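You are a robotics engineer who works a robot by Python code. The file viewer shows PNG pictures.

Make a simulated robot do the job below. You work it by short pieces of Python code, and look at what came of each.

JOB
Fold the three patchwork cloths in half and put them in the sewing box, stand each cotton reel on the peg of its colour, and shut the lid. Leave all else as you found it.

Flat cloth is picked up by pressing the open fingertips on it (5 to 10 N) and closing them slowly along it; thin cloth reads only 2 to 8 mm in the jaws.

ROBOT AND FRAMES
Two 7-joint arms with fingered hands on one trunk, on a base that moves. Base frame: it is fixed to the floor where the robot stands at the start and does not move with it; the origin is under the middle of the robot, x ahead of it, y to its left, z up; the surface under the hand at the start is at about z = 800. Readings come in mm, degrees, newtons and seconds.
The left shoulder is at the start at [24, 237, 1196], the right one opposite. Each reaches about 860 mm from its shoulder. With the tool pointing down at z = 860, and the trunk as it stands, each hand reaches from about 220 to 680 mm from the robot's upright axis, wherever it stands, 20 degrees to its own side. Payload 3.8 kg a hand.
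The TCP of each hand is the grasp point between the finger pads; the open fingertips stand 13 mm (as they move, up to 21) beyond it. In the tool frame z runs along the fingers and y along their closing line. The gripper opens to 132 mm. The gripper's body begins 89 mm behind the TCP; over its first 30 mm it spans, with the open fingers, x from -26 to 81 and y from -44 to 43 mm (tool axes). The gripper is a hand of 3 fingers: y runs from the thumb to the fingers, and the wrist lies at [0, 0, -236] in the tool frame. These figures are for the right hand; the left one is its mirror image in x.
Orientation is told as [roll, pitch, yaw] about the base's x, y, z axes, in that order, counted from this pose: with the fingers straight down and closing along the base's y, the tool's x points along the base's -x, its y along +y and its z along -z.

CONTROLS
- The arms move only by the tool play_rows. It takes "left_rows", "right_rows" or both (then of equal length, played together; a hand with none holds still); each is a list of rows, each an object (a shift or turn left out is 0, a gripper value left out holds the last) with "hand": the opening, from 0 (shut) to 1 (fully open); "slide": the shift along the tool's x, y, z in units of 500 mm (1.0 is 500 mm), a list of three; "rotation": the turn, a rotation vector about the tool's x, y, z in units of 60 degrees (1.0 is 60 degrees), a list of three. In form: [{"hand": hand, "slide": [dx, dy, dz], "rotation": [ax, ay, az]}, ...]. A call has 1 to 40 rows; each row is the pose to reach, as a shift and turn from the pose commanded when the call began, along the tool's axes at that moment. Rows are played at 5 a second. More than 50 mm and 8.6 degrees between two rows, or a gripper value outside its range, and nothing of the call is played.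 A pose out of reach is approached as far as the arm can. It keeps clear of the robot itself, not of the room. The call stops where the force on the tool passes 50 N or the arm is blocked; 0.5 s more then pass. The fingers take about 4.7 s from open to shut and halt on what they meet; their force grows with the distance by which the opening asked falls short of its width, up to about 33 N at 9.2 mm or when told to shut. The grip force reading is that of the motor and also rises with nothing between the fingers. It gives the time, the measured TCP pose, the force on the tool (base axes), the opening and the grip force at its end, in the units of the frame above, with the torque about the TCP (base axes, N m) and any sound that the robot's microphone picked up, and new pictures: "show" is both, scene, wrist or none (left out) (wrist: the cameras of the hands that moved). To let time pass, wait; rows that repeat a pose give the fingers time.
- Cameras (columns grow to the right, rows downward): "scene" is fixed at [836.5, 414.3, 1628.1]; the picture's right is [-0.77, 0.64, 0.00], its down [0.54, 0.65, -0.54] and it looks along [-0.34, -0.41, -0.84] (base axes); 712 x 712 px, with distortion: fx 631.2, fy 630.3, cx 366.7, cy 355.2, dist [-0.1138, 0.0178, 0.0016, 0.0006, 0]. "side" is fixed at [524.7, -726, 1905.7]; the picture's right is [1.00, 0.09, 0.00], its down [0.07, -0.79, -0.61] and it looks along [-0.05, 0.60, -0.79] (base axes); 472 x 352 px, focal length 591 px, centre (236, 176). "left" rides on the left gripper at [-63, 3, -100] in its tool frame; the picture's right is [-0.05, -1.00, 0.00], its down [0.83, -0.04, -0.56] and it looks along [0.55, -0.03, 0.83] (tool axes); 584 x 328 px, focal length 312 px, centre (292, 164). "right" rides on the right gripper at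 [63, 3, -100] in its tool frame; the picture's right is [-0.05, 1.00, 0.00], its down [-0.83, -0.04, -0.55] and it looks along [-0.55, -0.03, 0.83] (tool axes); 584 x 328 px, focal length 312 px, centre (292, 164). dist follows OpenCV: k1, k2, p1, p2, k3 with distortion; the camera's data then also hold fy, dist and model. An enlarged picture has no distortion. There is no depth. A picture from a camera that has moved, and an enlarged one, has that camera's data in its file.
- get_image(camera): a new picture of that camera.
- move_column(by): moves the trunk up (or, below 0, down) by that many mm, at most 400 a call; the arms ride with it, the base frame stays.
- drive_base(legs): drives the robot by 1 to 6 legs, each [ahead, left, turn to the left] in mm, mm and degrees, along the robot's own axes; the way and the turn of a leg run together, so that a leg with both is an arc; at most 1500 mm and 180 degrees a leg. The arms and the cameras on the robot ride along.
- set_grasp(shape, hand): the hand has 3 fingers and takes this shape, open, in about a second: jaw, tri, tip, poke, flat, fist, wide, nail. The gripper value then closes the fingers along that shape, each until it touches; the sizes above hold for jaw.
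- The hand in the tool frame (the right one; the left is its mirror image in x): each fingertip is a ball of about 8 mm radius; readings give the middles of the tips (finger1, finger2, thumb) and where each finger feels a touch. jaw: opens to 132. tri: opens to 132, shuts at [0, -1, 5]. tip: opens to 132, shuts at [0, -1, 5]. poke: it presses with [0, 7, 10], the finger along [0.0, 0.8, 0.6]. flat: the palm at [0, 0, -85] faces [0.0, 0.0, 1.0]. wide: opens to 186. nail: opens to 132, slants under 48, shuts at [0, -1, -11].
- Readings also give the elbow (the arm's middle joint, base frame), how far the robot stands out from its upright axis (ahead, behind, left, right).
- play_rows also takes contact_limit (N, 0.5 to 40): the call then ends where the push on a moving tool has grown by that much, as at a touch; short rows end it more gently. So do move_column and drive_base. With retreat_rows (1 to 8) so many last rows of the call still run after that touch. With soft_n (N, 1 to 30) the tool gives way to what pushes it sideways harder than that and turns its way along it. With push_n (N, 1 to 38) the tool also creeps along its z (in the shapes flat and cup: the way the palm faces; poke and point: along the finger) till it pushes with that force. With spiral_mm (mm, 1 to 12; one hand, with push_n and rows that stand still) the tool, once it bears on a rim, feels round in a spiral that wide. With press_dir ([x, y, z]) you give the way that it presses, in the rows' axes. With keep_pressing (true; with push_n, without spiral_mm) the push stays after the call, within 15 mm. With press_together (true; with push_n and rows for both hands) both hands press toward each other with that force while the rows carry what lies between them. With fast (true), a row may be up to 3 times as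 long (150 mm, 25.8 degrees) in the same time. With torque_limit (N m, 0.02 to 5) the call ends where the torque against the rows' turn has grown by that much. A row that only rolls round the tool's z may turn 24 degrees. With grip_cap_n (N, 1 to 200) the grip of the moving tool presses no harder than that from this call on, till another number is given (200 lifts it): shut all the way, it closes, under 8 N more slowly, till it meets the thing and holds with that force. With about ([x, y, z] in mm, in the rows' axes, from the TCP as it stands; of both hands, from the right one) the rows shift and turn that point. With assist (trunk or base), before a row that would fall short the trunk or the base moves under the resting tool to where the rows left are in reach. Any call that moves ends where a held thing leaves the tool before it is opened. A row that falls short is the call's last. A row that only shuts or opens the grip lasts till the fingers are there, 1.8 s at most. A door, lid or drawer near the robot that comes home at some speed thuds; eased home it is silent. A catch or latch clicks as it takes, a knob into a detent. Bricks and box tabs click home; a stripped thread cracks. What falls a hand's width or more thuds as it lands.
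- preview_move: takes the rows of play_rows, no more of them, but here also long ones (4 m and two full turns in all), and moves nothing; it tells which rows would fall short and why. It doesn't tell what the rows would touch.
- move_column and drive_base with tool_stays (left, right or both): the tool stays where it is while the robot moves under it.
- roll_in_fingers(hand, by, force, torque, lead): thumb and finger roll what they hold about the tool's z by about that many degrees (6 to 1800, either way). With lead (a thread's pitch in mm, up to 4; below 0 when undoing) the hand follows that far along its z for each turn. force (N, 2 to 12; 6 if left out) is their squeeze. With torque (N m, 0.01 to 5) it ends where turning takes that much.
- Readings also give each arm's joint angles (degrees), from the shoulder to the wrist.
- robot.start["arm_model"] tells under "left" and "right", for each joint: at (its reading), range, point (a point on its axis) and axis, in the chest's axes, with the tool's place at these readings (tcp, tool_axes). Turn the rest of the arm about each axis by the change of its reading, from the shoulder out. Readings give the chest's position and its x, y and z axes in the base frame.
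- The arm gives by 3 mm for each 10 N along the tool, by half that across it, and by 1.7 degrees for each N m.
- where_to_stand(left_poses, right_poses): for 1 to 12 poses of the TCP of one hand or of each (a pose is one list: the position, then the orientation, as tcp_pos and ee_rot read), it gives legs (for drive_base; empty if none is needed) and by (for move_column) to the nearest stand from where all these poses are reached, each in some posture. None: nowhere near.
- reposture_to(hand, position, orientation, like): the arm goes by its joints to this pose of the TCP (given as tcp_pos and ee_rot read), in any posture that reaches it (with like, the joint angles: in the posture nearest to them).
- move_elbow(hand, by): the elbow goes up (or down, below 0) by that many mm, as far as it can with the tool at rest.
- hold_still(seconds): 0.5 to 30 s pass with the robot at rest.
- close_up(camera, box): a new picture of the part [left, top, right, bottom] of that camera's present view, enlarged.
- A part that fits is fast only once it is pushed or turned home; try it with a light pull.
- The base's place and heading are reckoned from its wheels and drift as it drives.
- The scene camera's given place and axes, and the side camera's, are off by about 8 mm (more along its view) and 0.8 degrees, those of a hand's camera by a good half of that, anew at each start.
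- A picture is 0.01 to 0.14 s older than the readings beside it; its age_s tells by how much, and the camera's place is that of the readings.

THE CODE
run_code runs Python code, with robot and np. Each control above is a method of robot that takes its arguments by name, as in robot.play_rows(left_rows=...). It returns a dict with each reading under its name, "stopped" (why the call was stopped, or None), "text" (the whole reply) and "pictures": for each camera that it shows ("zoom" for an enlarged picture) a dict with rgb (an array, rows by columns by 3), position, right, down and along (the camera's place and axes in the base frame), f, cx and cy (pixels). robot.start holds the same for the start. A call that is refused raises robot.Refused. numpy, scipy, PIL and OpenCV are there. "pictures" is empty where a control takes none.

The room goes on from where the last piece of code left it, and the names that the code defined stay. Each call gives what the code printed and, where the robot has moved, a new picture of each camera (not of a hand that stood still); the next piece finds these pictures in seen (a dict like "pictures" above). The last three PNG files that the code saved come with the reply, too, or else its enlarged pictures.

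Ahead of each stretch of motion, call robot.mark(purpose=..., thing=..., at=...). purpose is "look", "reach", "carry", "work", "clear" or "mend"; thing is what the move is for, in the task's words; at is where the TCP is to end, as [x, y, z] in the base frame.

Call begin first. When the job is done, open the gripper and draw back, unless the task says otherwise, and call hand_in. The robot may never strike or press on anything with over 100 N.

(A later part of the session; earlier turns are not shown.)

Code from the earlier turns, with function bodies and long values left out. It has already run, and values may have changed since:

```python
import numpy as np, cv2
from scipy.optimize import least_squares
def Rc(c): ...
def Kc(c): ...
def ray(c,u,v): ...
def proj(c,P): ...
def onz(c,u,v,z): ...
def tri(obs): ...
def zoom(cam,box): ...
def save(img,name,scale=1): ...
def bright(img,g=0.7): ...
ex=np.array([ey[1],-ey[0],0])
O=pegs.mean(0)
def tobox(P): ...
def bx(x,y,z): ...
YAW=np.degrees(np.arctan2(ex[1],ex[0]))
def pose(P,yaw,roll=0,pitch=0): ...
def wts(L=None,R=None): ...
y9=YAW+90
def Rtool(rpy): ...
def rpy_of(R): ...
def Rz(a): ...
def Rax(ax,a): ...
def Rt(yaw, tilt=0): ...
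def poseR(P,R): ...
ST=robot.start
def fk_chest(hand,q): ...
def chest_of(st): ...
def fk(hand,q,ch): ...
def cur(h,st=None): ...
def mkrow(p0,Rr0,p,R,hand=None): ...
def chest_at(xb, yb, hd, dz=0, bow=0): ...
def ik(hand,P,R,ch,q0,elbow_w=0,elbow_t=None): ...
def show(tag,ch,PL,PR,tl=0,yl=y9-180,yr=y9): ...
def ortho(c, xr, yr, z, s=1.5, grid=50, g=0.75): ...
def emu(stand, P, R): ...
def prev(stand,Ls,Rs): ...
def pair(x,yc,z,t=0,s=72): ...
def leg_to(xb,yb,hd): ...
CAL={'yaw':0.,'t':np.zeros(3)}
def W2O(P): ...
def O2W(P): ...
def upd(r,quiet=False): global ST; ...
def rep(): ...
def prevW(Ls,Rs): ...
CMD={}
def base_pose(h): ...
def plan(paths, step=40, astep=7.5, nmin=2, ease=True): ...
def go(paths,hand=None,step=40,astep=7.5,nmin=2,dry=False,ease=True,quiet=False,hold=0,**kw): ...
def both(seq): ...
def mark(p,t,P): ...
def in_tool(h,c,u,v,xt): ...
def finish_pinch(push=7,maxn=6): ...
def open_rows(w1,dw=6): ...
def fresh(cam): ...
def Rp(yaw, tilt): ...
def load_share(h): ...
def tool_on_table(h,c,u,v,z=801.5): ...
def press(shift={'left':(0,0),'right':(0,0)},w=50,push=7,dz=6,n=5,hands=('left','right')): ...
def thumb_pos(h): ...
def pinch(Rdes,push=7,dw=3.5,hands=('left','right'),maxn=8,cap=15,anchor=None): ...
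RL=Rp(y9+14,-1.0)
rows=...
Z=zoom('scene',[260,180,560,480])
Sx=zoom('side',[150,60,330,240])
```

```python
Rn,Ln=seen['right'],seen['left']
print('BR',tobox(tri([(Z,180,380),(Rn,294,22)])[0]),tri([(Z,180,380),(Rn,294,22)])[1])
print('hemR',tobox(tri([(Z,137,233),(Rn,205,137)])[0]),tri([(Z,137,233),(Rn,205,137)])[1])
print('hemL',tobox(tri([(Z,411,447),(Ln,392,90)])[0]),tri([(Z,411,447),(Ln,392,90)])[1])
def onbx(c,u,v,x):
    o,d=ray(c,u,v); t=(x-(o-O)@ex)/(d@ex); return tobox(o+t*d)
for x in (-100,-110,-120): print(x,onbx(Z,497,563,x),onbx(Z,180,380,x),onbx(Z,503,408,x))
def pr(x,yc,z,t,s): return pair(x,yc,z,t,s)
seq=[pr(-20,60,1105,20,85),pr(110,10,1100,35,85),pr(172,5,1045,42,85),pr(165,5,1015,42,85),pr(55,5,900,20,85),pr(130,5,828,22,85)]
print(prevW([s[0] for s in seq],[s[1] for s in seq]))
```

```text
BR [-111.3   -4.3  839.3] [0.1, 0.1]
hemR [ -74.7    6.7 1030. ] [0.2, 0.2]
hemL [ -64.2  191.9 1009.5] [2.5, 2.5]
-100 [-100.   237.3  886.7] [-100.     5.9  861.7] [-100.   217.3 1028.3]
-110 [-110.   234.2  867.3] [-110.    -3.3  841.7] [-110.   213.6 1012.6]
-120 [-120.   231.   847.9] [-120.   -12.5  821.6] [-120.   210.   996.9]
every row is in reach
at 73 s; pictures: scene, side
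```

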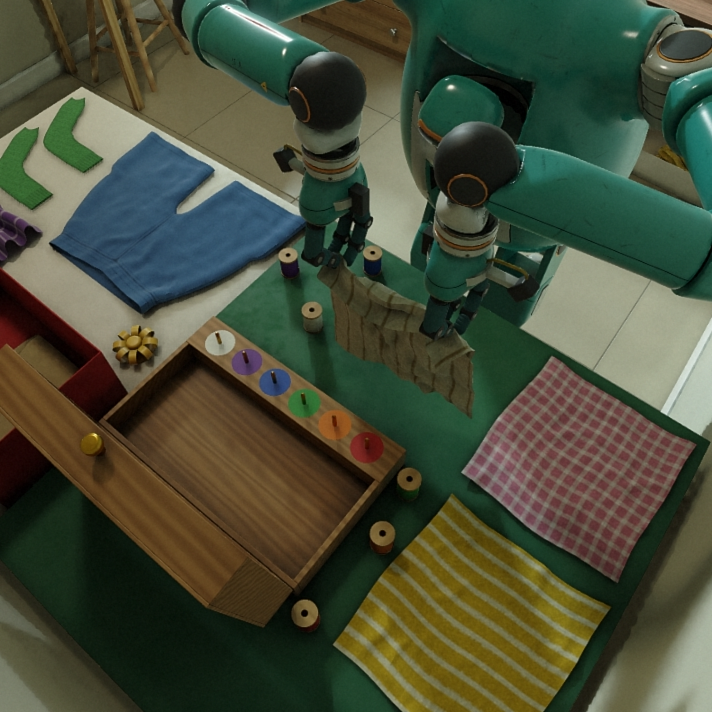

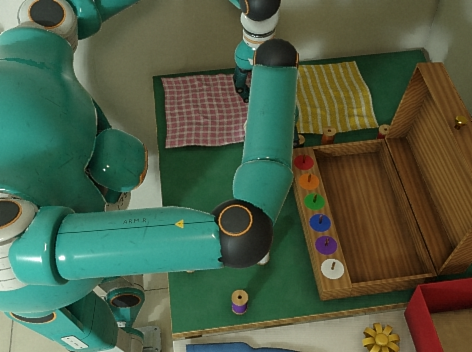

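```python
mark('carry','cream patchwork cloth',bx(168,-8,1030))
seq=[pr(-60,70,1095,12,85),pr(50,25,1102,28,86),pr(140,-4,1075,39,86),pr(166,-8,1030,42,86)]
r=go(both(seq),hand={'left':0,'right':0},step=20,astep=4)
Z=zoom('scene',[100,250,450,600]); save(bright(Z['rgb']),'a.png'); Sx=zoom('side',[290,110,472,310]); save(bright(Sx['rgb']),'b.png',2)
```

```text
20 rows
t 77.2 stopped None base [109.6, -92.6, 8.6] chest [91.8, -94.6, 1183.5]
  left tcp [ 167.6   79.9 1026.5] rot [-42.3, 0.0, 103.1] F [0.8, -0.5, 0.4] w 3.2 g 15.1 elb [-177.1  312.9 1189.1]
  right tcp [ 167.4  -92.5 1026.9] rot [-42.1, 0.3, 102.7] F [0.1, 0.6, 0.0] w 6.6 g 14.6 elb [-214.5 -290.4 1197.8]
at 78 s; pictures: scene, right, left, side, a.png, b.png
```

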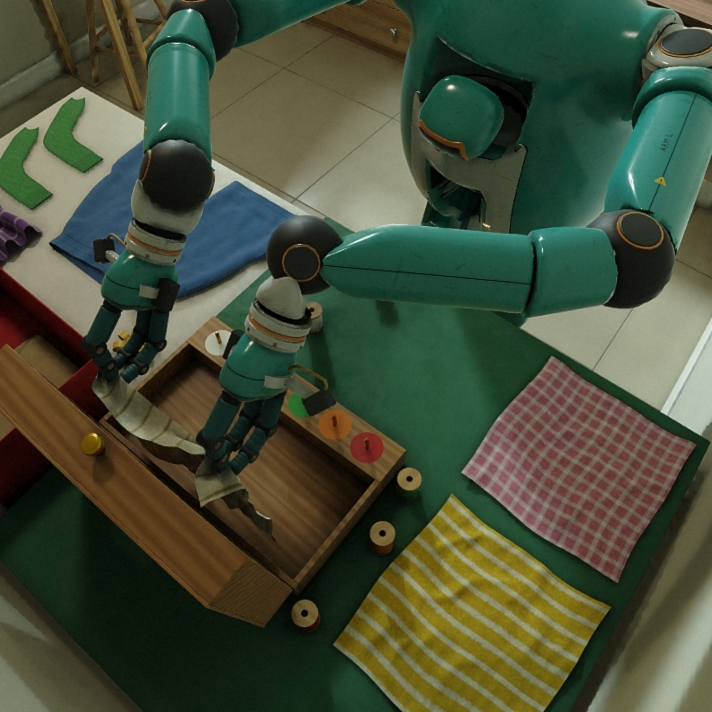

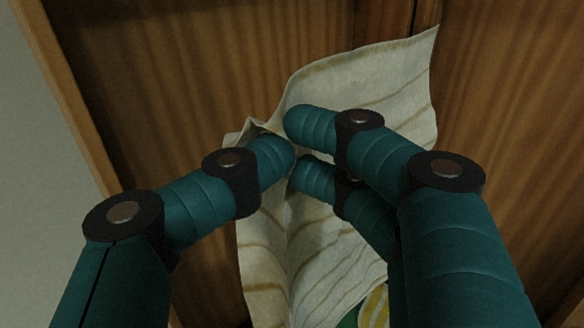

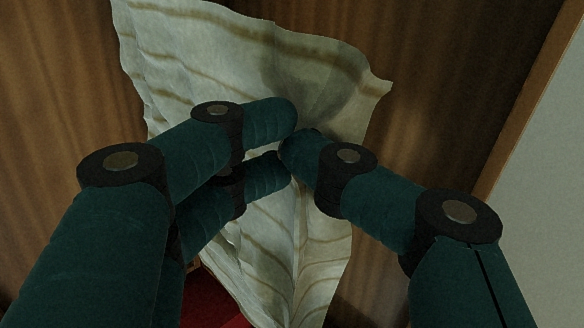

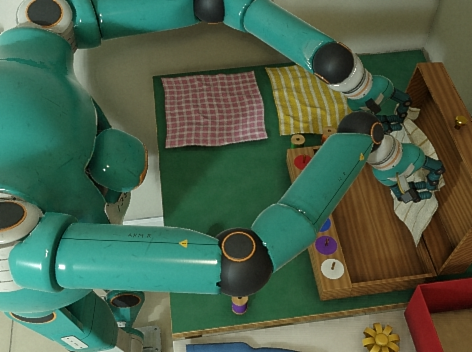

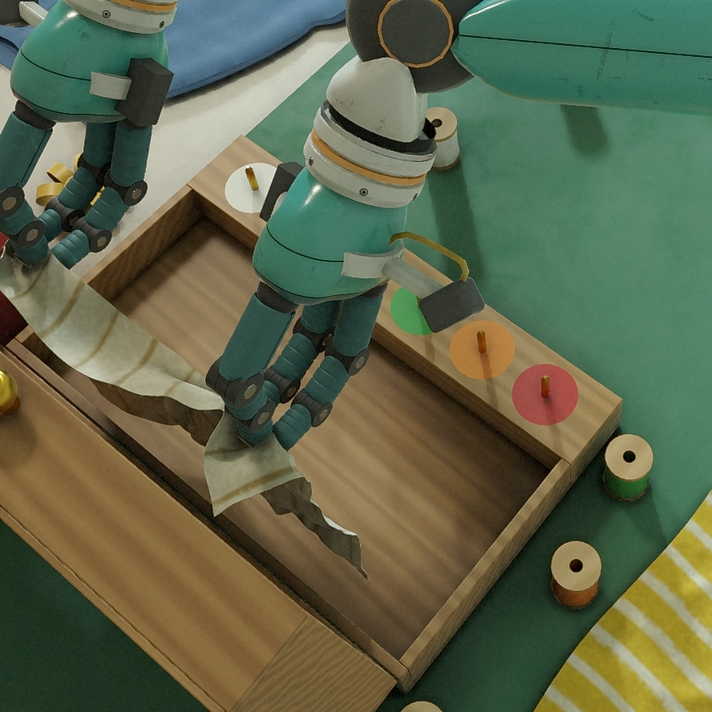

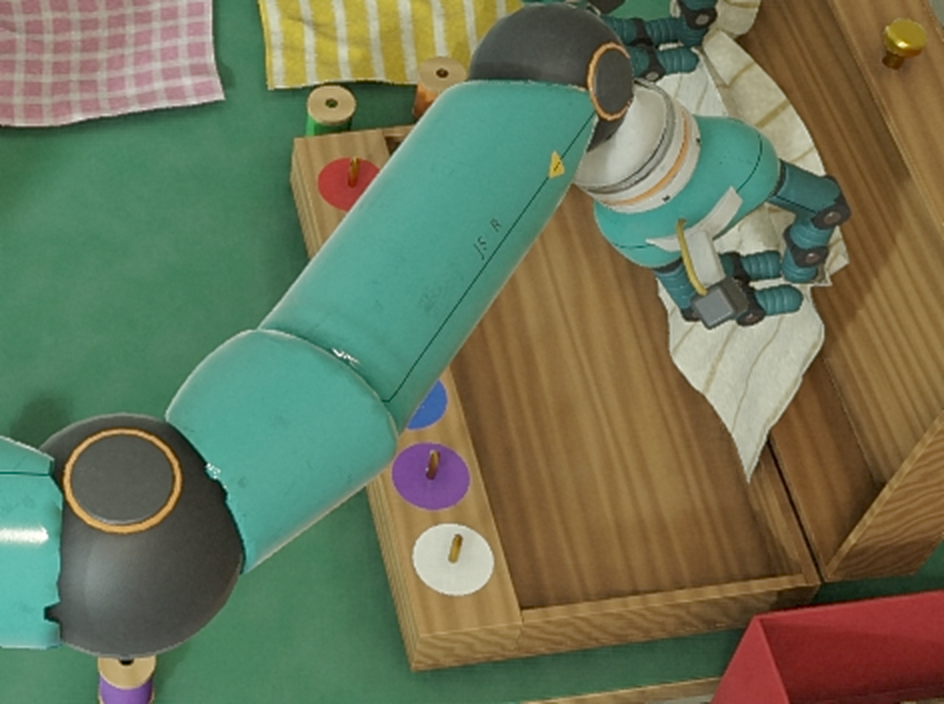

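```python
def base_pose(h):
    p,R=cur(h)
    if CMD.get(h) is not None and np.linalg.norm(CMD[h][0]-p)<1.5: return CMD[h]
    return p,R
Rn,Ln=seen['right'],seen['left']
P,e=tri([(Sx,375,241),(Rn,438,24)]); print('BR',tobox(P),e)
P,e=tri([(Sx,335,176),(Z,367,578)]); print('?',tobox(P),e)
for z in (820,835,850): print('BL',tobox(onz(Z,367,578,z)), 'bottom mid L cam', tobox(onz(Ln,146,125,z)),tobox(onz(Ln,120,50,z)))
```

```text
BR [ 192.2 -106.2  824.6] [0.5, 0.5]
? [184.3  75.  719.7] [36.4, 36.4]
BL [167.6 123.2 820. ] bottom mid L cam [179.    7.2 820. ] [171.9  74.9 820. ]
BL [169.7 127.6 835. ] bottom mid L cam [174.6  14.5 835. ] [167.9  78.6 835. ]
BL [171.8 131.9 850. ] bottom mid L cam [170.3  21.9 850. ] [163.9  82.3 850. ]
at 78 s; pictures: none, as the robot has not moved
```

```python
mark('work','cream patchwork cloth',bx(55,-8,895))
seq=[pr(161,-8,1008,41,86),pr(110,-8,953,32,86),pr(56,-8,895,20,86)]
r=go(both(seq),hand={'left':0,'right':0},step=12,astep=4)
Z=zoom('scene',[100,300,420,620]); save(bright(Z['rgb']),'a.png'); Sx=zoom('side',[290,110,472,310]); save(bright(Sx['rgb']),'b.png',2)
save(ortho(Z,(0,220),(-200,200),804,2.2,grid=25),'c.png')
```

```text
17 rows
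t 81.6 stopped None base [109.6, -92.6, 8.6] chest [92.1, -94.8, 1183.3]
  left tcp [ 55.3  78.7 895.5] rot [-19.6, 0.1, 102.3] F [0.6, -0.9, 0.3] w 3.2 g 15.4 elb [-186.4  330.2 1136. ]
  right tcp [ 55.8 -94.3 894.7] rot [-20.3, -0.2, 102.7] F [0.0, 0.9, 0.2] w 6.6 g 14.9 elb [-225.2 -315.9 1151.1]
at 82 s; pictures: scene, right, left, side, a.png, b.png, c.png
```

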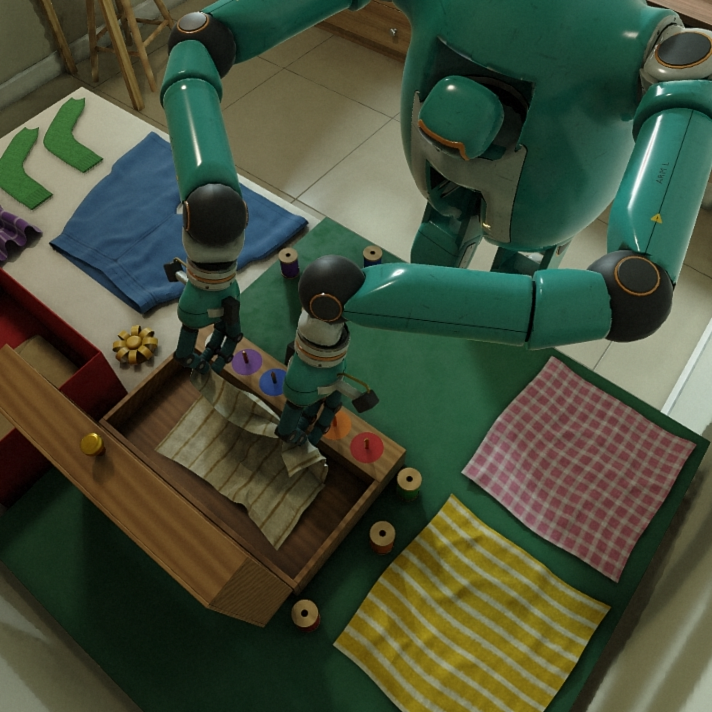

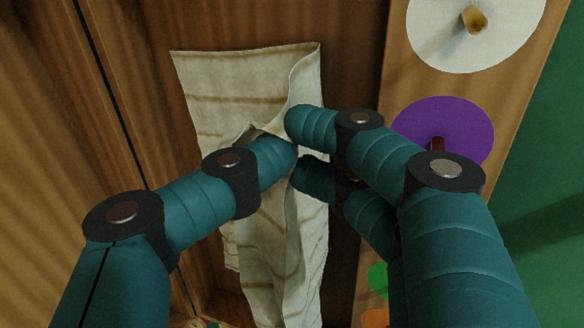

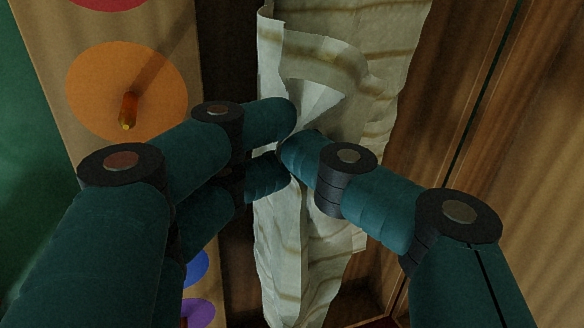

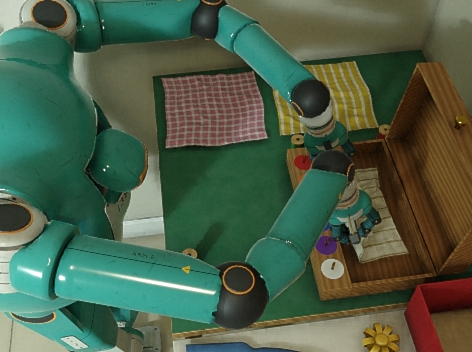

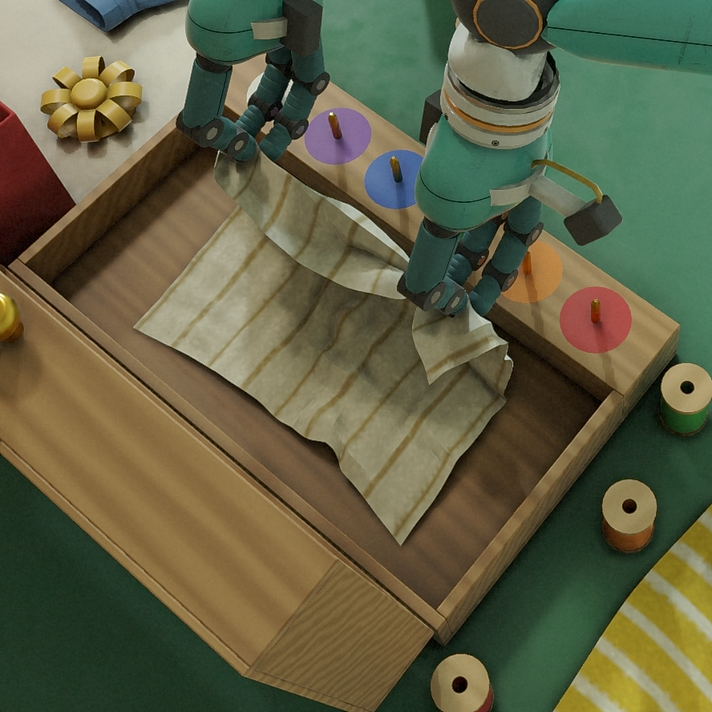

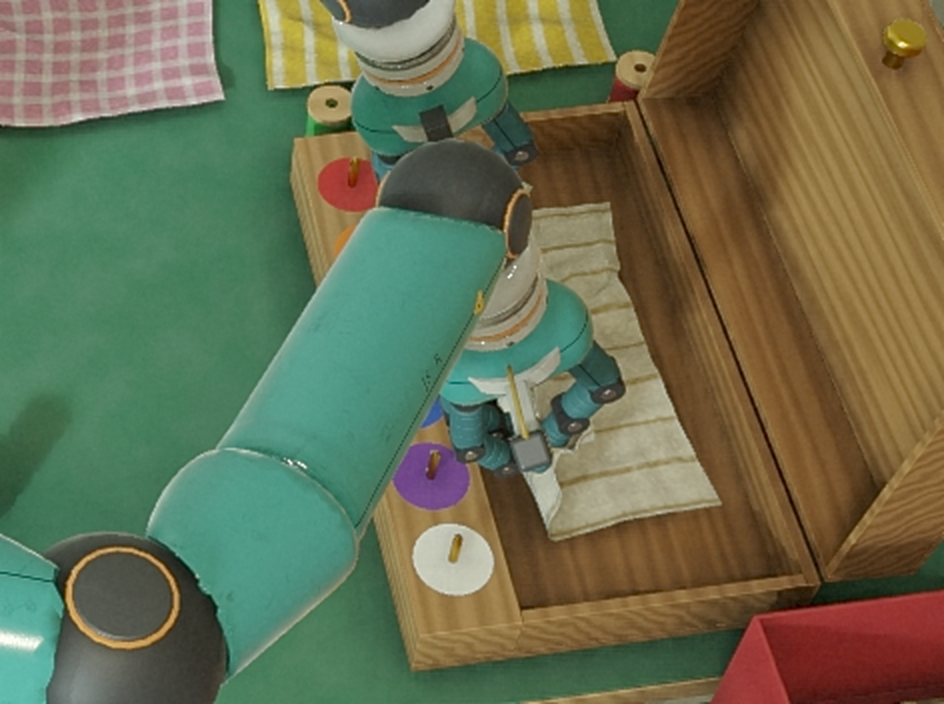

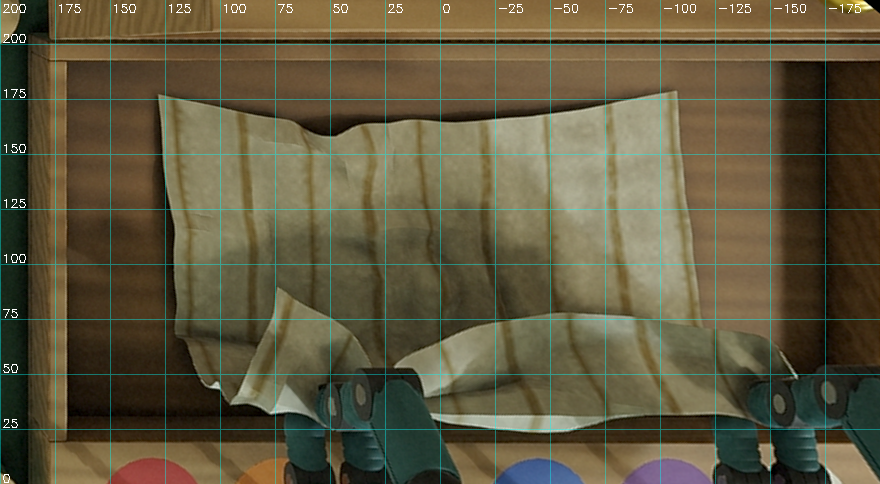

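```python
mark('work','cream patchwork cloth',bx(120,-7,835))
seq=[pr(88,-8,869,20,86),pr(121,-7,836,20,86)]
r=go(both(seq),hand={'left':0,'right':0},step=10,astep=4)
Z=zoom('scene',[100,300,420,620]); save(bright(Z['rgb']),'a.png'); Sx=zoom('side',[290,110,472,310]); save(bright(Sx['rgb']),'b.png',2)
save(ortho(Z,(0,220),(-200,200),808,2.2,grid=25),'c.png')
```

```text
11 rows
t 84.2 stopped None base [109.6, -92.6, 8.6] chest [92.1, -94.7, 1183.3]
  left tcp [120.4  79.6 835.3] rot [-19.6, 0.0, 102.4] F [0.6, -0.4, 0.1] w 3.2 g 14.9 elb [-184.3  270.4 1109.8]
  right tcp [121.2 -92.8 836.2] rot [-20.2, -0.2, 102.7] F [-0.2, 0.8, 0.0] w 6.6 g 15.0 elb [-215.9 -237.  1118.1]
at 84 s; pictures: scene, right, left, side, a.png, b.png, c.png
```

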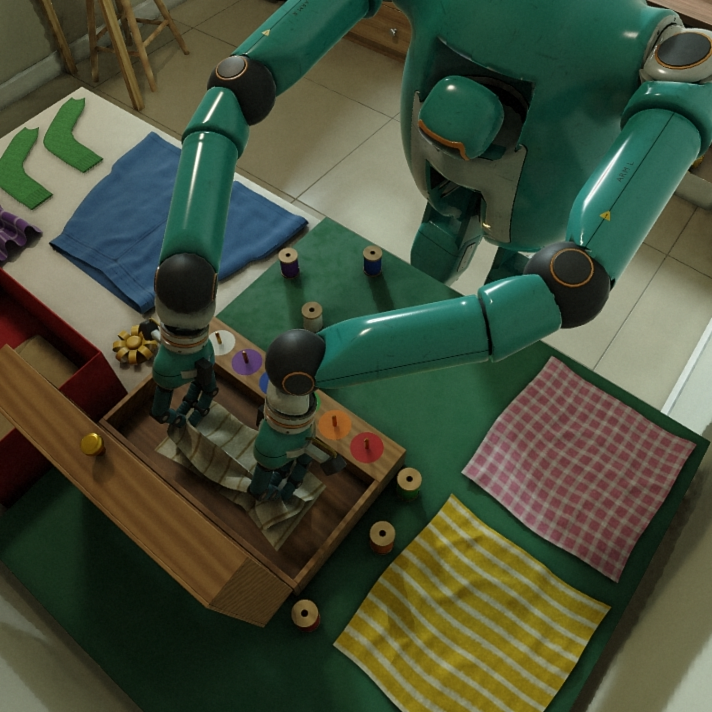

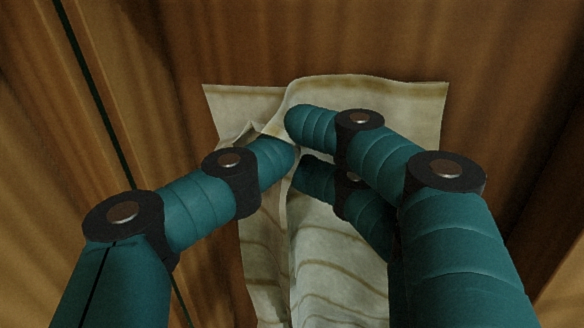

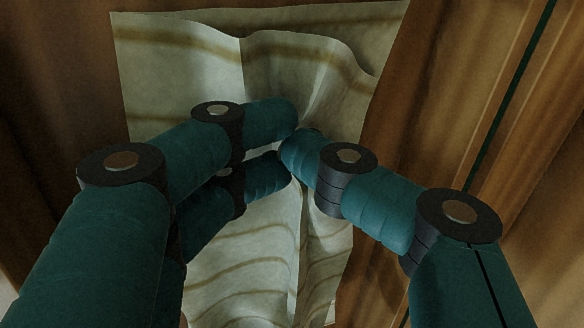

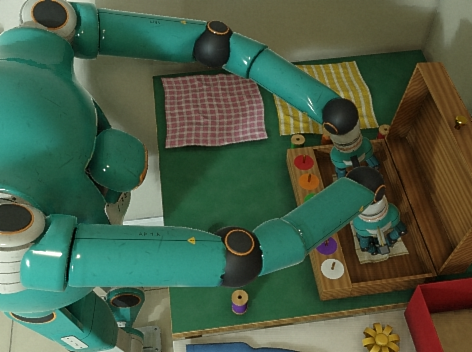

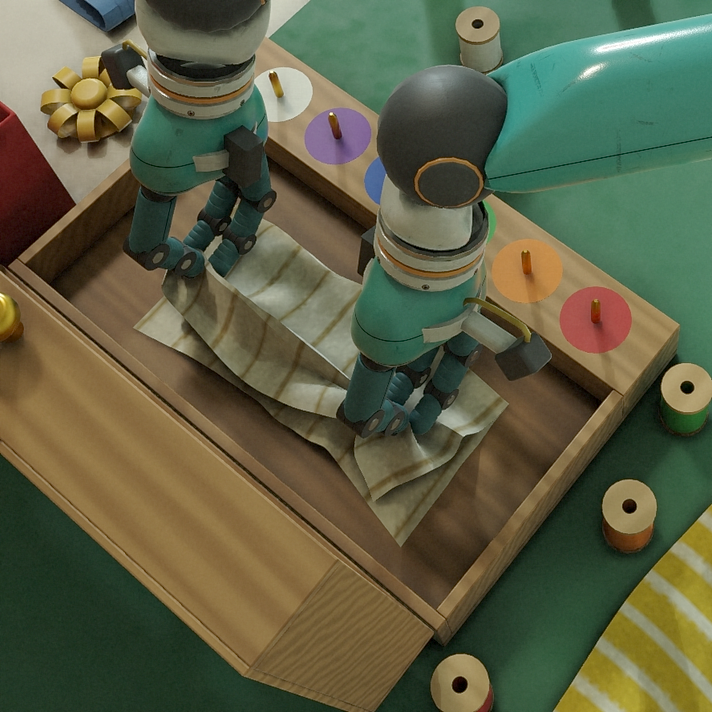

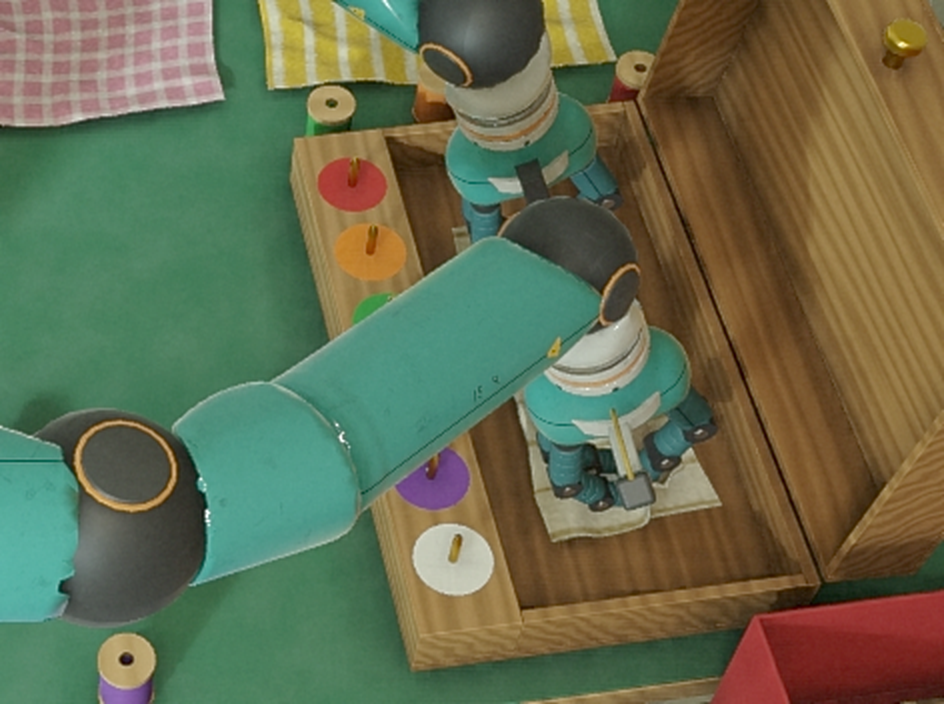

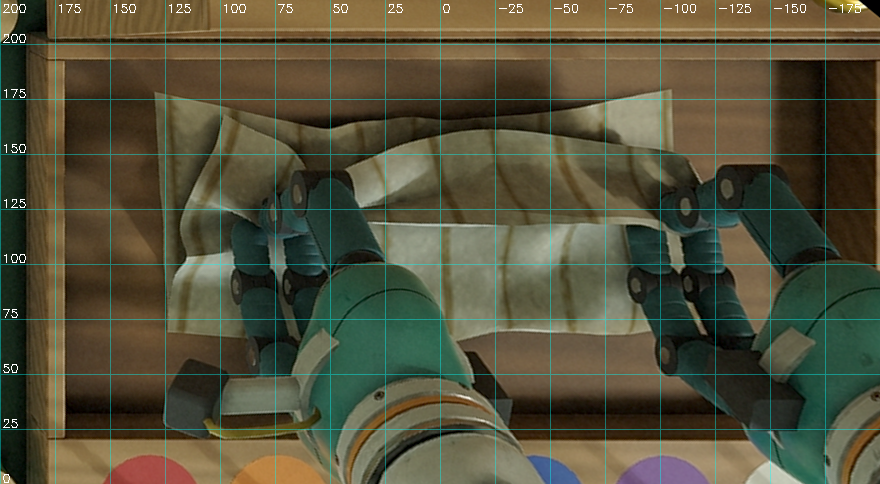

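```python
mark('clear','cream patchwork cloth',bx(90,-7,910))
seq=[pr(121,-7,837,20,86),pr(120,-7,842,20,86),pr(112,-7,870,17,86),pr(85,-7,925,10,86)]
rows={}
for h,i in (('left',0),('right',1)):
    p0,Rr0=base_pose(h)
    way=[(121,836,20,18),(121,837,20,26),(121,839,20,32),(120,846,20,38),(117,860,19,44),(110,880,17,50),(100,902,14,55),(90,920,11,60),(85,928,10,64)]
    rows[h+'_rows']=[mkrow(p0,Rr0,*pr(x,-7,z,t,86)[i],w/132) for x,z,t,w in way]
r=upd(robot.play_rows(**rows)); CMD.clear()
Z=zoom('scene',[100,300,420,620]); save(bright(Z['rgb']),'a.png'); Sx=zoom('side',[290,110,472,310]); save(bright(Sx['rgb']),'b.png',2)
save(ortho(Z,(0,220),(-200,200),808,2.2,grid=25),'c.png')
```

```text
t 87.4 stopped None base [109.6, -92.6, 8.6] chest [92.1, -94.6, 1183.3]
  left tcp [ 84.2  79.8 928. ] rot [-10.0, -0.2, 102.2] F [0.2, -0.2, -0.1] w 63.2 g 0.0 elb [-175.   283.6 1160.3]
  right tcp [ 84.8 -93.4 927.7] rot [-10.2, -0.2, 102.6] F [0.3, -0.1, -0.1] w 63.5 g 0.2 elb [-209.6 -254.6 1168. ]
at 87 s; pictures: scene, right, left, side, a.png, b.png, c.png
```

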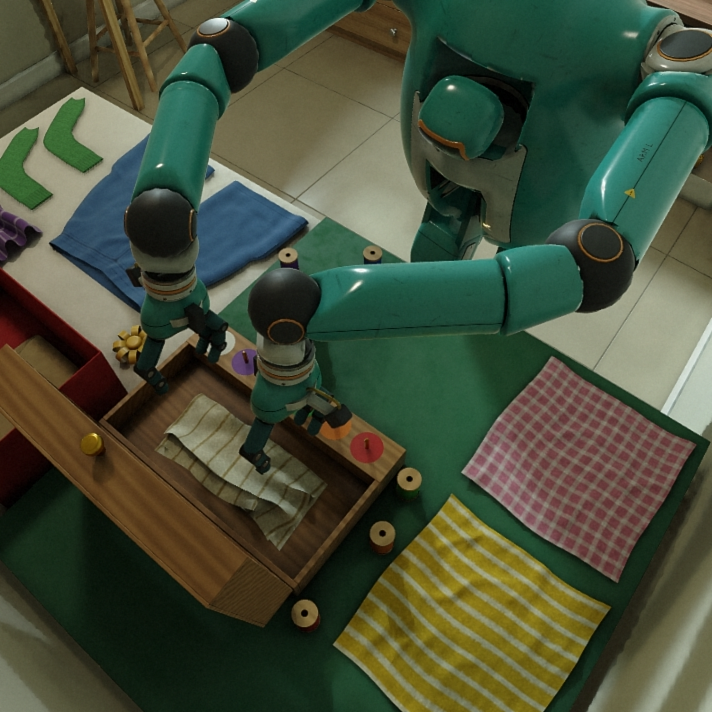

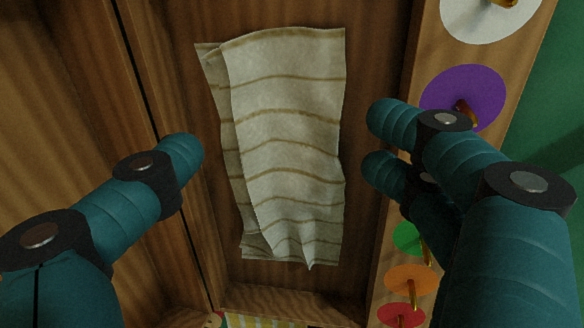

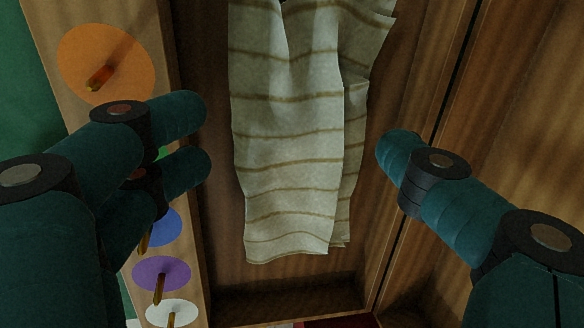

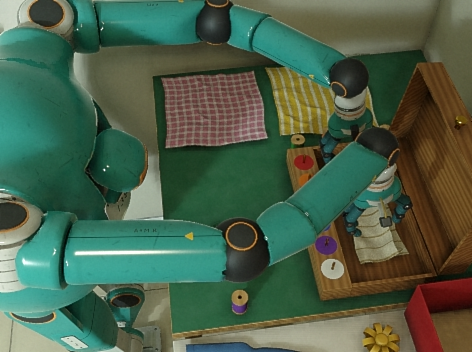

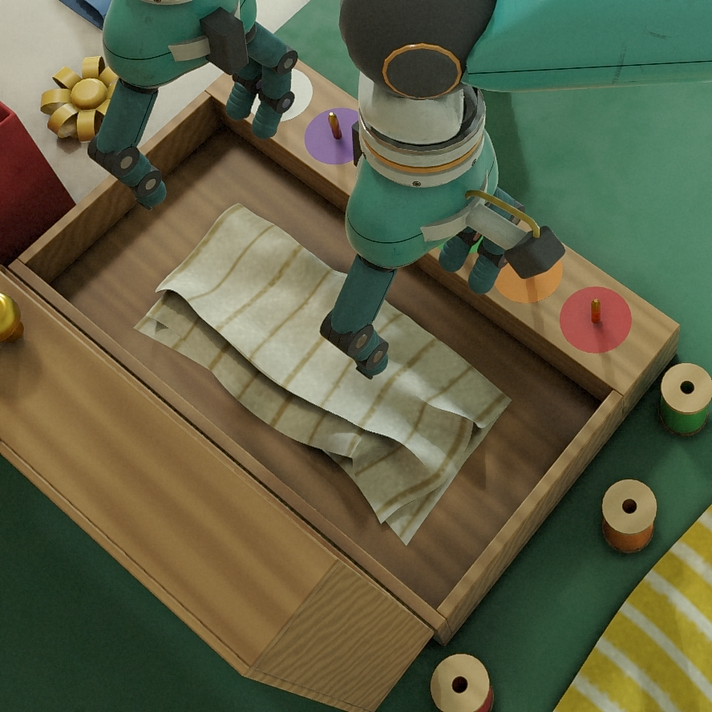

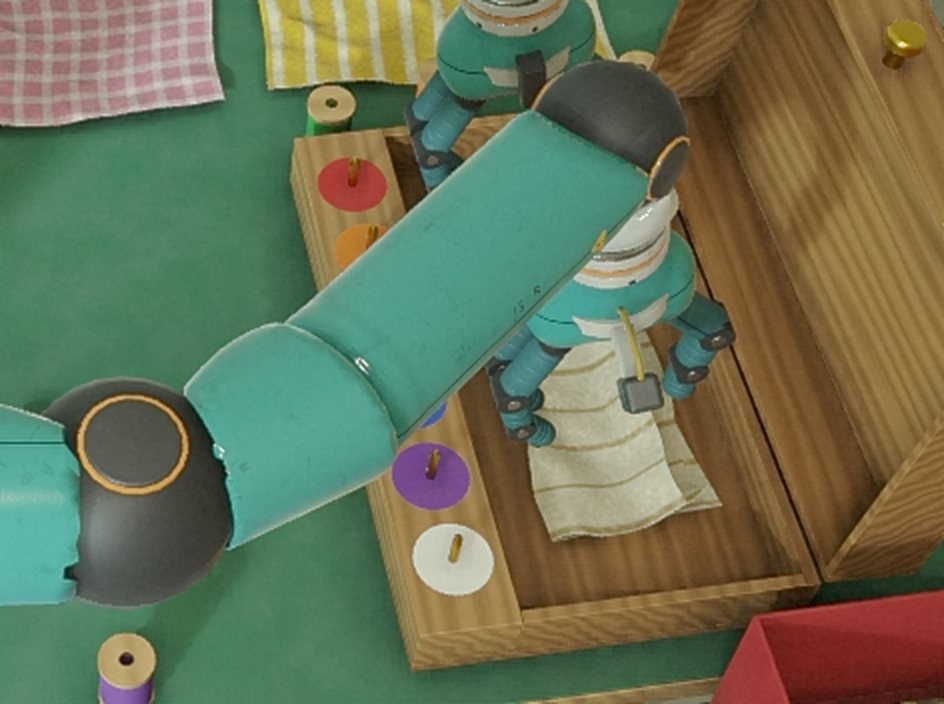

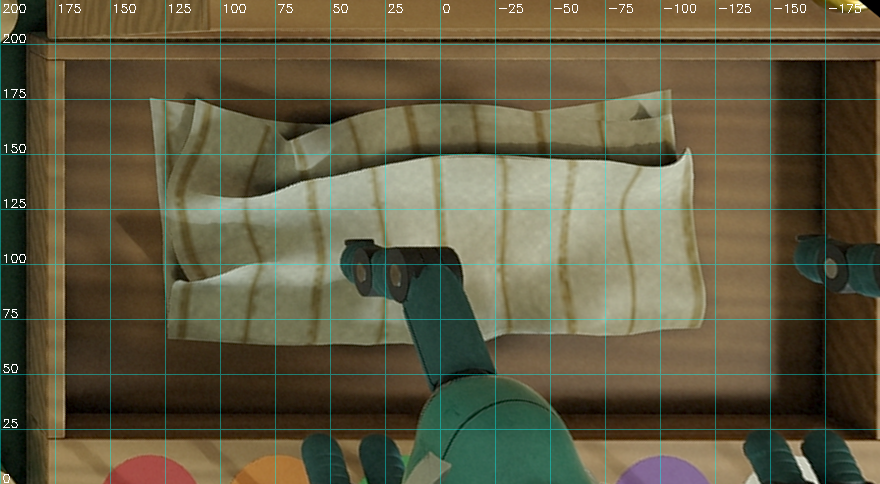

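```python
qL=np.array(ST['left_joint angles']); qR=np.array(ST['right_joint angles'])
def show(tag,ch,PL,PR,tl=0,yl=y9,yr=y9):
    for h,P,yy in (('left',PL,yl),('right',PR,yr)):
        if P is None: continue
        s,e,a,pts=ik(h,P,Rt(yy,tl),ch,np.array(ST[h+'_joint angles'])); print(tag,h,s,round(e,1),round(a,1),'elbow',tobox(pts[3]))
st=(-590,28,32)
ch=chest_at(*st)
show('pink',ch,bx(-172,450,814),bx(-172,311,814)); show('pink up',ch,bx(-172,450,900),bx(-172,311,900)); show('pink up2',ch,bx(-150,400,990),bx(-150,261,990))
seq=[pair(-172,380.5,880,0,69.5),pair(-172,380.5,810,0,69.5),pair(-172,380.5,900,0,69.5),pair(-150,330,990,0,69.5)]
print(prev(st,[s[0] for s in seq],[s[1] for s in seq]))
print(leg_to(*st))
```

```text
pink left [  76.5   29.1  -68.5   53.2 -102.5   80.5    6.4] 0.0 0.0 elbow [-465.9  453.7 1106. ]
pink right [ 78.5  16.2 -70.3  61.7  72.9 -83.2 -88.1] 0.0 0.0 elbow [-190.6   15.9 1094.2]
pink up left [ 82.2  34.2 -65.7  60.6 -99.3  88.7   9.7] 0.0 0.0 elbow [-470.1  471.1 1148.1]
pink up right [ 85.5  20.6 -67.7  68.3  78.9 -90.2 -84.8] 0.0 0.0 elbow [-174.    12.1 1141.3]
pink up2 left [ 91.1  30.6 -62.8  59.9 -96.2  97.1  14.9] 0.0 0.0 elbow [-443.4  447.4 1193. ]
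pink up2 right [ 90.9  33.  -65.2  80.   87.6 -96.4 -83. ] 0.0 0.0 elbow [-143.4  -36.2 1194.5]
every row is in reach
[-50.32529513332246, 18.922865986826615, 36.00568180590673]
at 87 s; pictures: scene, side
```

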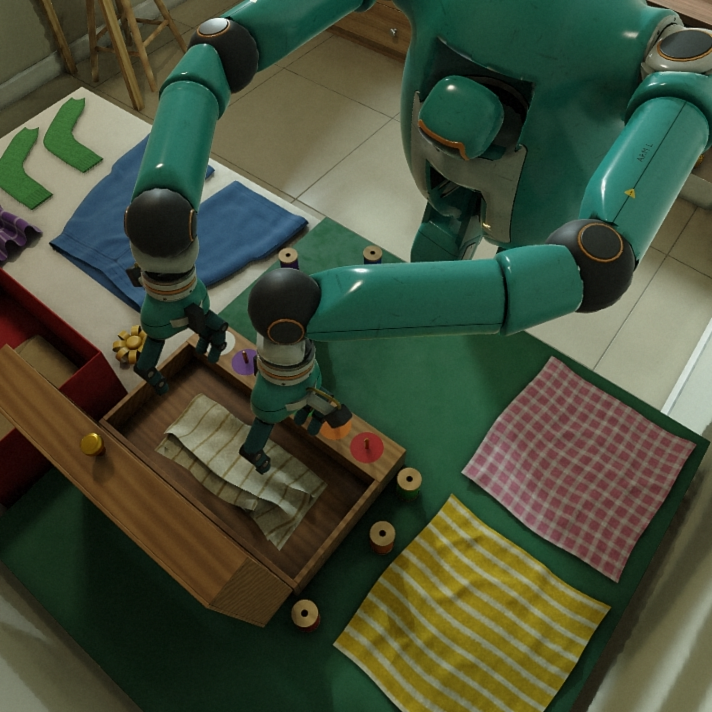

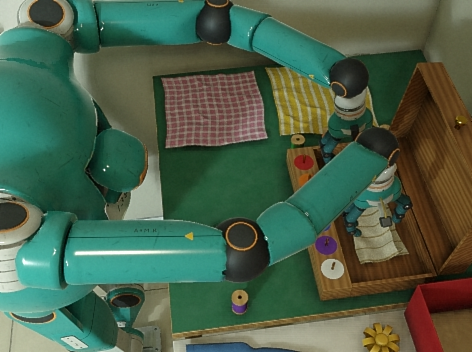

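```python
st=(-595,20,33)
mark('reach','pink patchwork cloth',bx(-172,380,814))
r=upd(robot.drive_base(legs=[leg_to(*st)])); CMD.clear()
x,y,th=ST['robot x, y, heading']; print('stand',tobox(np.array([x,y,0])),th-YAW, ST['stands out'])
save(ortho(fresh('left'),(-350,50),(200,580),801,2,grid=50),'a.png'); save(ortho(fresh('right'),(-350,50),(200,580),801,2,grid=50),'b.png')
```

```text
t 89.8 stopped None base [55.0, -105.8, 45.7] chest [42.3, -119.1, 1183.2]
  left tcp [-131.   438.7  927.7] rot [-9.6, 0.1, 139.1] F [0.4, 0.5, 0.1] w 63.4 g 0.2 elb [-460.6  446.1 1160.1]
  right tcp [-26.6 300.1 927.7] rot [-10.1, 0.0, 139.5] F [0.6, 0.1, -0.1] w 63.5 g 0.0 elb [-165.9   -4.2 1168.1]
stand [-593.6   20.9    0. ] 33.09431819409327 [700.0, 280.0, 360.0, 320.0]
at 90 s; pictures: scene, right, left, side, a.png, b.png
```

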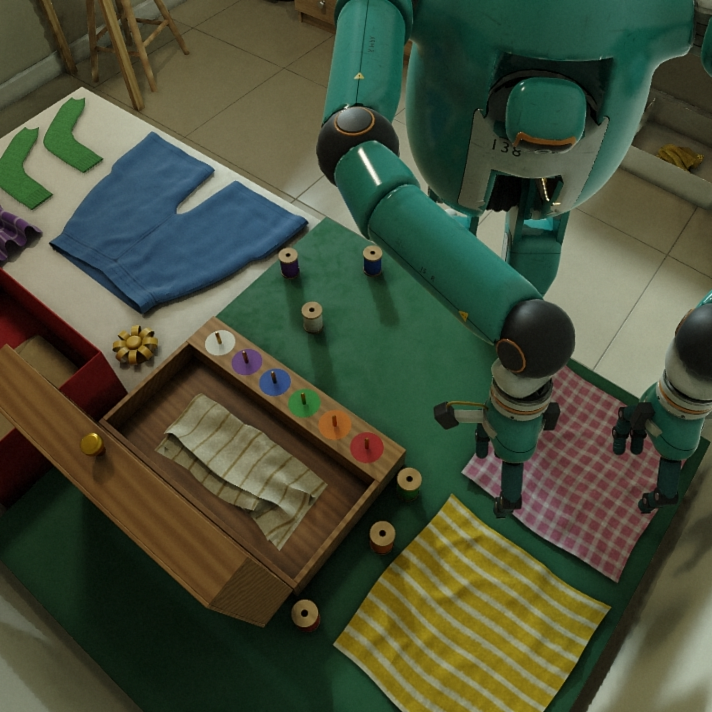

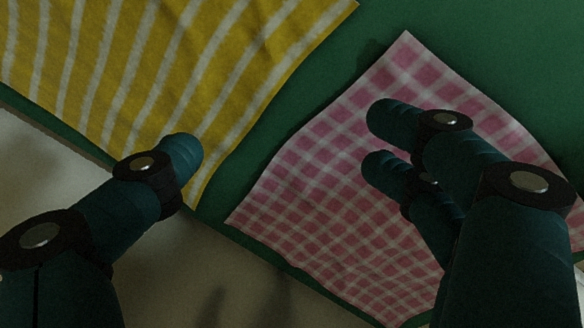

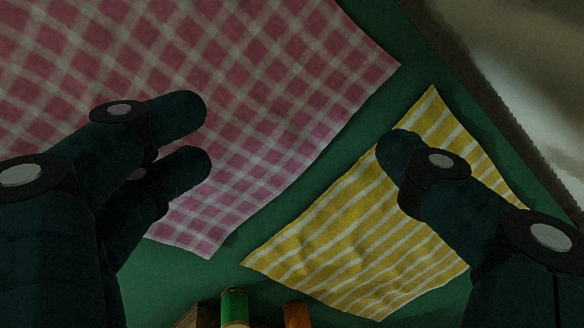

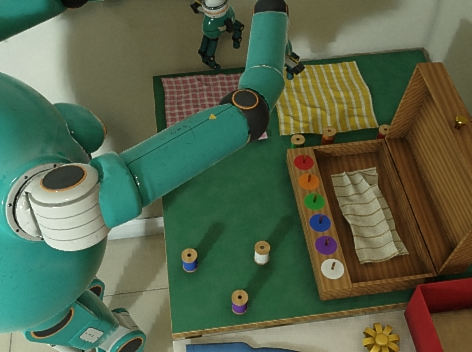

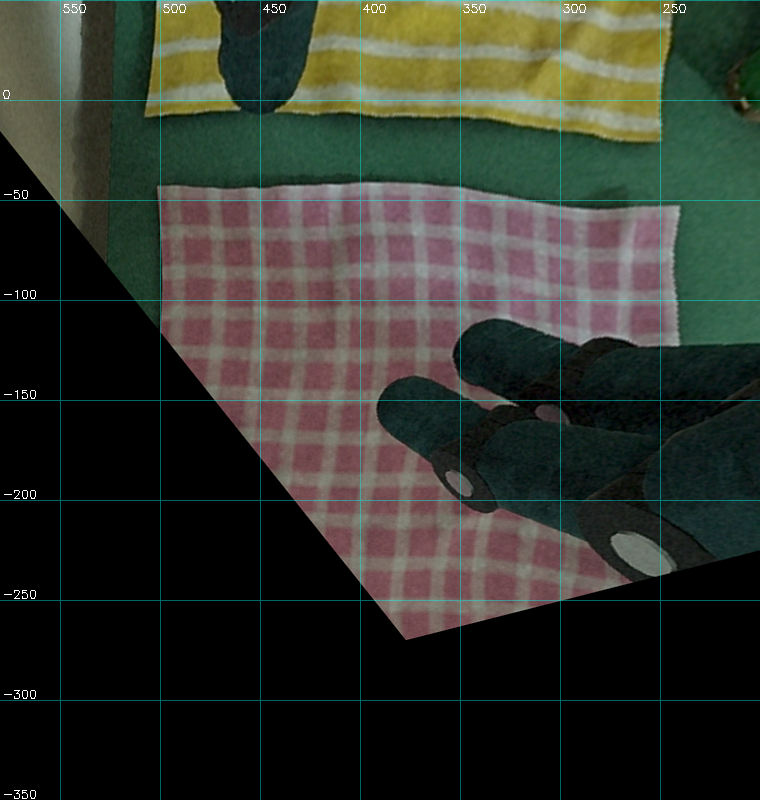

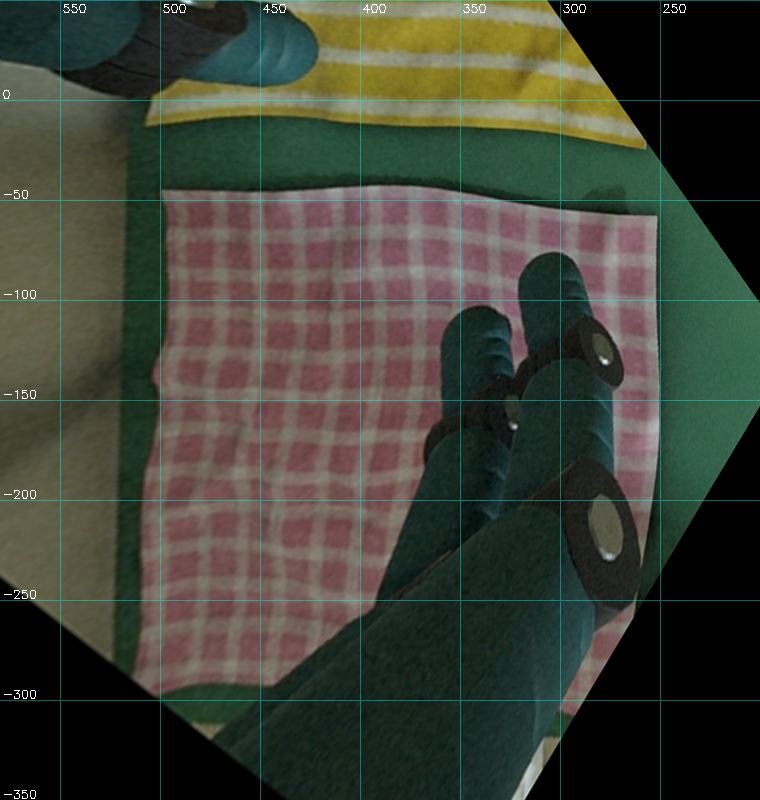

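```python
def fitcal(obs,setit=True):
    # obs: (worldpoint, cam, u, v); heights of world points are 5 mm lower than the arm's reckoning
    A=np.array([o[0][:2] for o in obs]); Bp=np.array([onz(o[1],o[2],o[3],o[0][2]+3)[:2] for o in obs])
    def f(p): return ((Rz(p[0])[:2,:2]@A.T).T+p[1:]-Bp).ravel()
    s=least_squares(f,[CAL['yaw'],*CAL['t'][:2]]); print('cal',np.round(s.x,2).tolist(),'res',s.fun.reshape(-1,2).round(1).tolist())
    if setit: CAL['yaw']=float(s.x[0]); CAL['t']=np.array([s.x[1],s.x[2],0])
Wp={'pFR':bx(-64.5,258,796),'pFL':bx(-60,506,796),'pNL':bx(-313,514,796),'yNR':bx(-30.5,265,796),'yNL':bx(-26,514,796),'yFR':bx(221,258,796)}
Rn,Ln=seen['right'],seen['left']
fitcal([(Wp['pFR'],Rn,406,30),(Wp['pFL'],Rn,224,222),(Wp['yNR'],Rn,358,3),(Wp['yNL'],Rn,194,211),(Wp['pFL'],Ln,401,64),(Wp['yNL'],Ln,433,84),(Wp['pFR'],Ln,209,260),(Wp['yNR'],Ln,240,266)])
rep()
def camW(c):
    d=dict(c); Rm=Rz(-CAL['yaw']); d['position']=O2W(c['position'])
    for k in ('right','down','along'): d[k]=Rm@np.array(c[k])
    return d
for h in ('left','right'):
    p,R=cur(h)
    for c in ('scene','side'):
        print(h,c,[proj(seen[c],O2W(p+R@np.array(t))-np.array([0,0,4])).round(0).tolist() for t in ST[h+'_fingertips']])
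```

```text
cal [-1.33, 6.6, 6.25] res [[5.3, -1.2], [2.9, -3.0], [4.0, -1.0], [4.5, -4.7], [-1.2, -4.9], [-3.2, -4.6], [-6.1, 10.1], [-6.2, 9.3]]
t 89.8 stopped None base [55.0, -105.8, 45.7] chest [42.3, -119.1, 1183.2]
  left tcp [-145.9  445.2  927.7] rot [-9.6, 0.1, 139.1] F [0.4, 0.5, 0.1] w 63.4 g 0.2 elb [-475.6  445.  1160.1]
  right tcp [-38.3 309.2 927.7] rot [-10.1, 0.0, 139.5] F [0.6, 0.1, -0.1] w 63.5 g 0.0 elb [-170.5    1.7 1168.1]
left scene [[637.0, 445.0], [621.0, 444.0], [648.0, 501.0]]
left side [[211.0, 61.0], [217.0, 65.0], [236.0, 43.0]]
right scene [[484.0, 447.0], [503.0, 448.0], [504.0, 505.0]]
right side [[269.0, 100.0], [262.0, 96.0], [288.0, 76.0]]
at 90 s; pictures: none, as the robot has not moved
```

```python
fitcal([(Wp['pFR'],Rn,406,30),(Wp['pFL'],Rn,224,222),(Wp['yNR'],Rn,358,3),(Wp['pFL'],Ln,401,64),(Wp['yNL'],Ln,433,84)])
mark('reach','pink patchwork cloth',bx(-172,380,814))
RL=Rp(y9,-0.6); RR=Rp(y9,-0.7)
r=go({'left':[(bx(-168,447,880),Rp(y9+6,0)),(bx(-172,448,838),RL)],'right':[(bx(-150,308,885),Rp(y9+6,0)),(bx(-172,309,838),RR)]},hand={'left':68/132,'right':68/132},step=22,astep=5)
for h in ('left','right'): save(ortho(camW(fresh(h)),(-330,-30),(230,560),801,2.2,grid=25,g=0.55),h+'.png')
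Z=zoom('scene',[440,300,712,600]); save(bright(Z['rgb']),'a.png')
```

```text
cal [-2.64, -3.51, 20.96] res [[0.3, 1.4], [3.4, 0.7], [-0.7, 0.9], [-0.7, -1.3], [-2.3, -1.7]]
12 rows
t 92.6 stopped None base [54.9, -105.9, 45.7] chest [41.8, -119.2, 1183.3]
  left tcp [-171.7  448.   838.8] rot [0.6, -0.2, 99.9] F [0.3, 0.2, 0.3] w 67.2 g 0.1 elb [-461.7  406.1 1123. ]
  right tcp [-172.4  309.5  838.3] rot [0.5, 0.0, 99.8] F [0.3, 0.0, 0.0] w 67.1 g 0.0 elb [-185.3   12.2 1106.1]
at 93 s; pictures: scene, right, left, side, left.png, right.png, a.png
```

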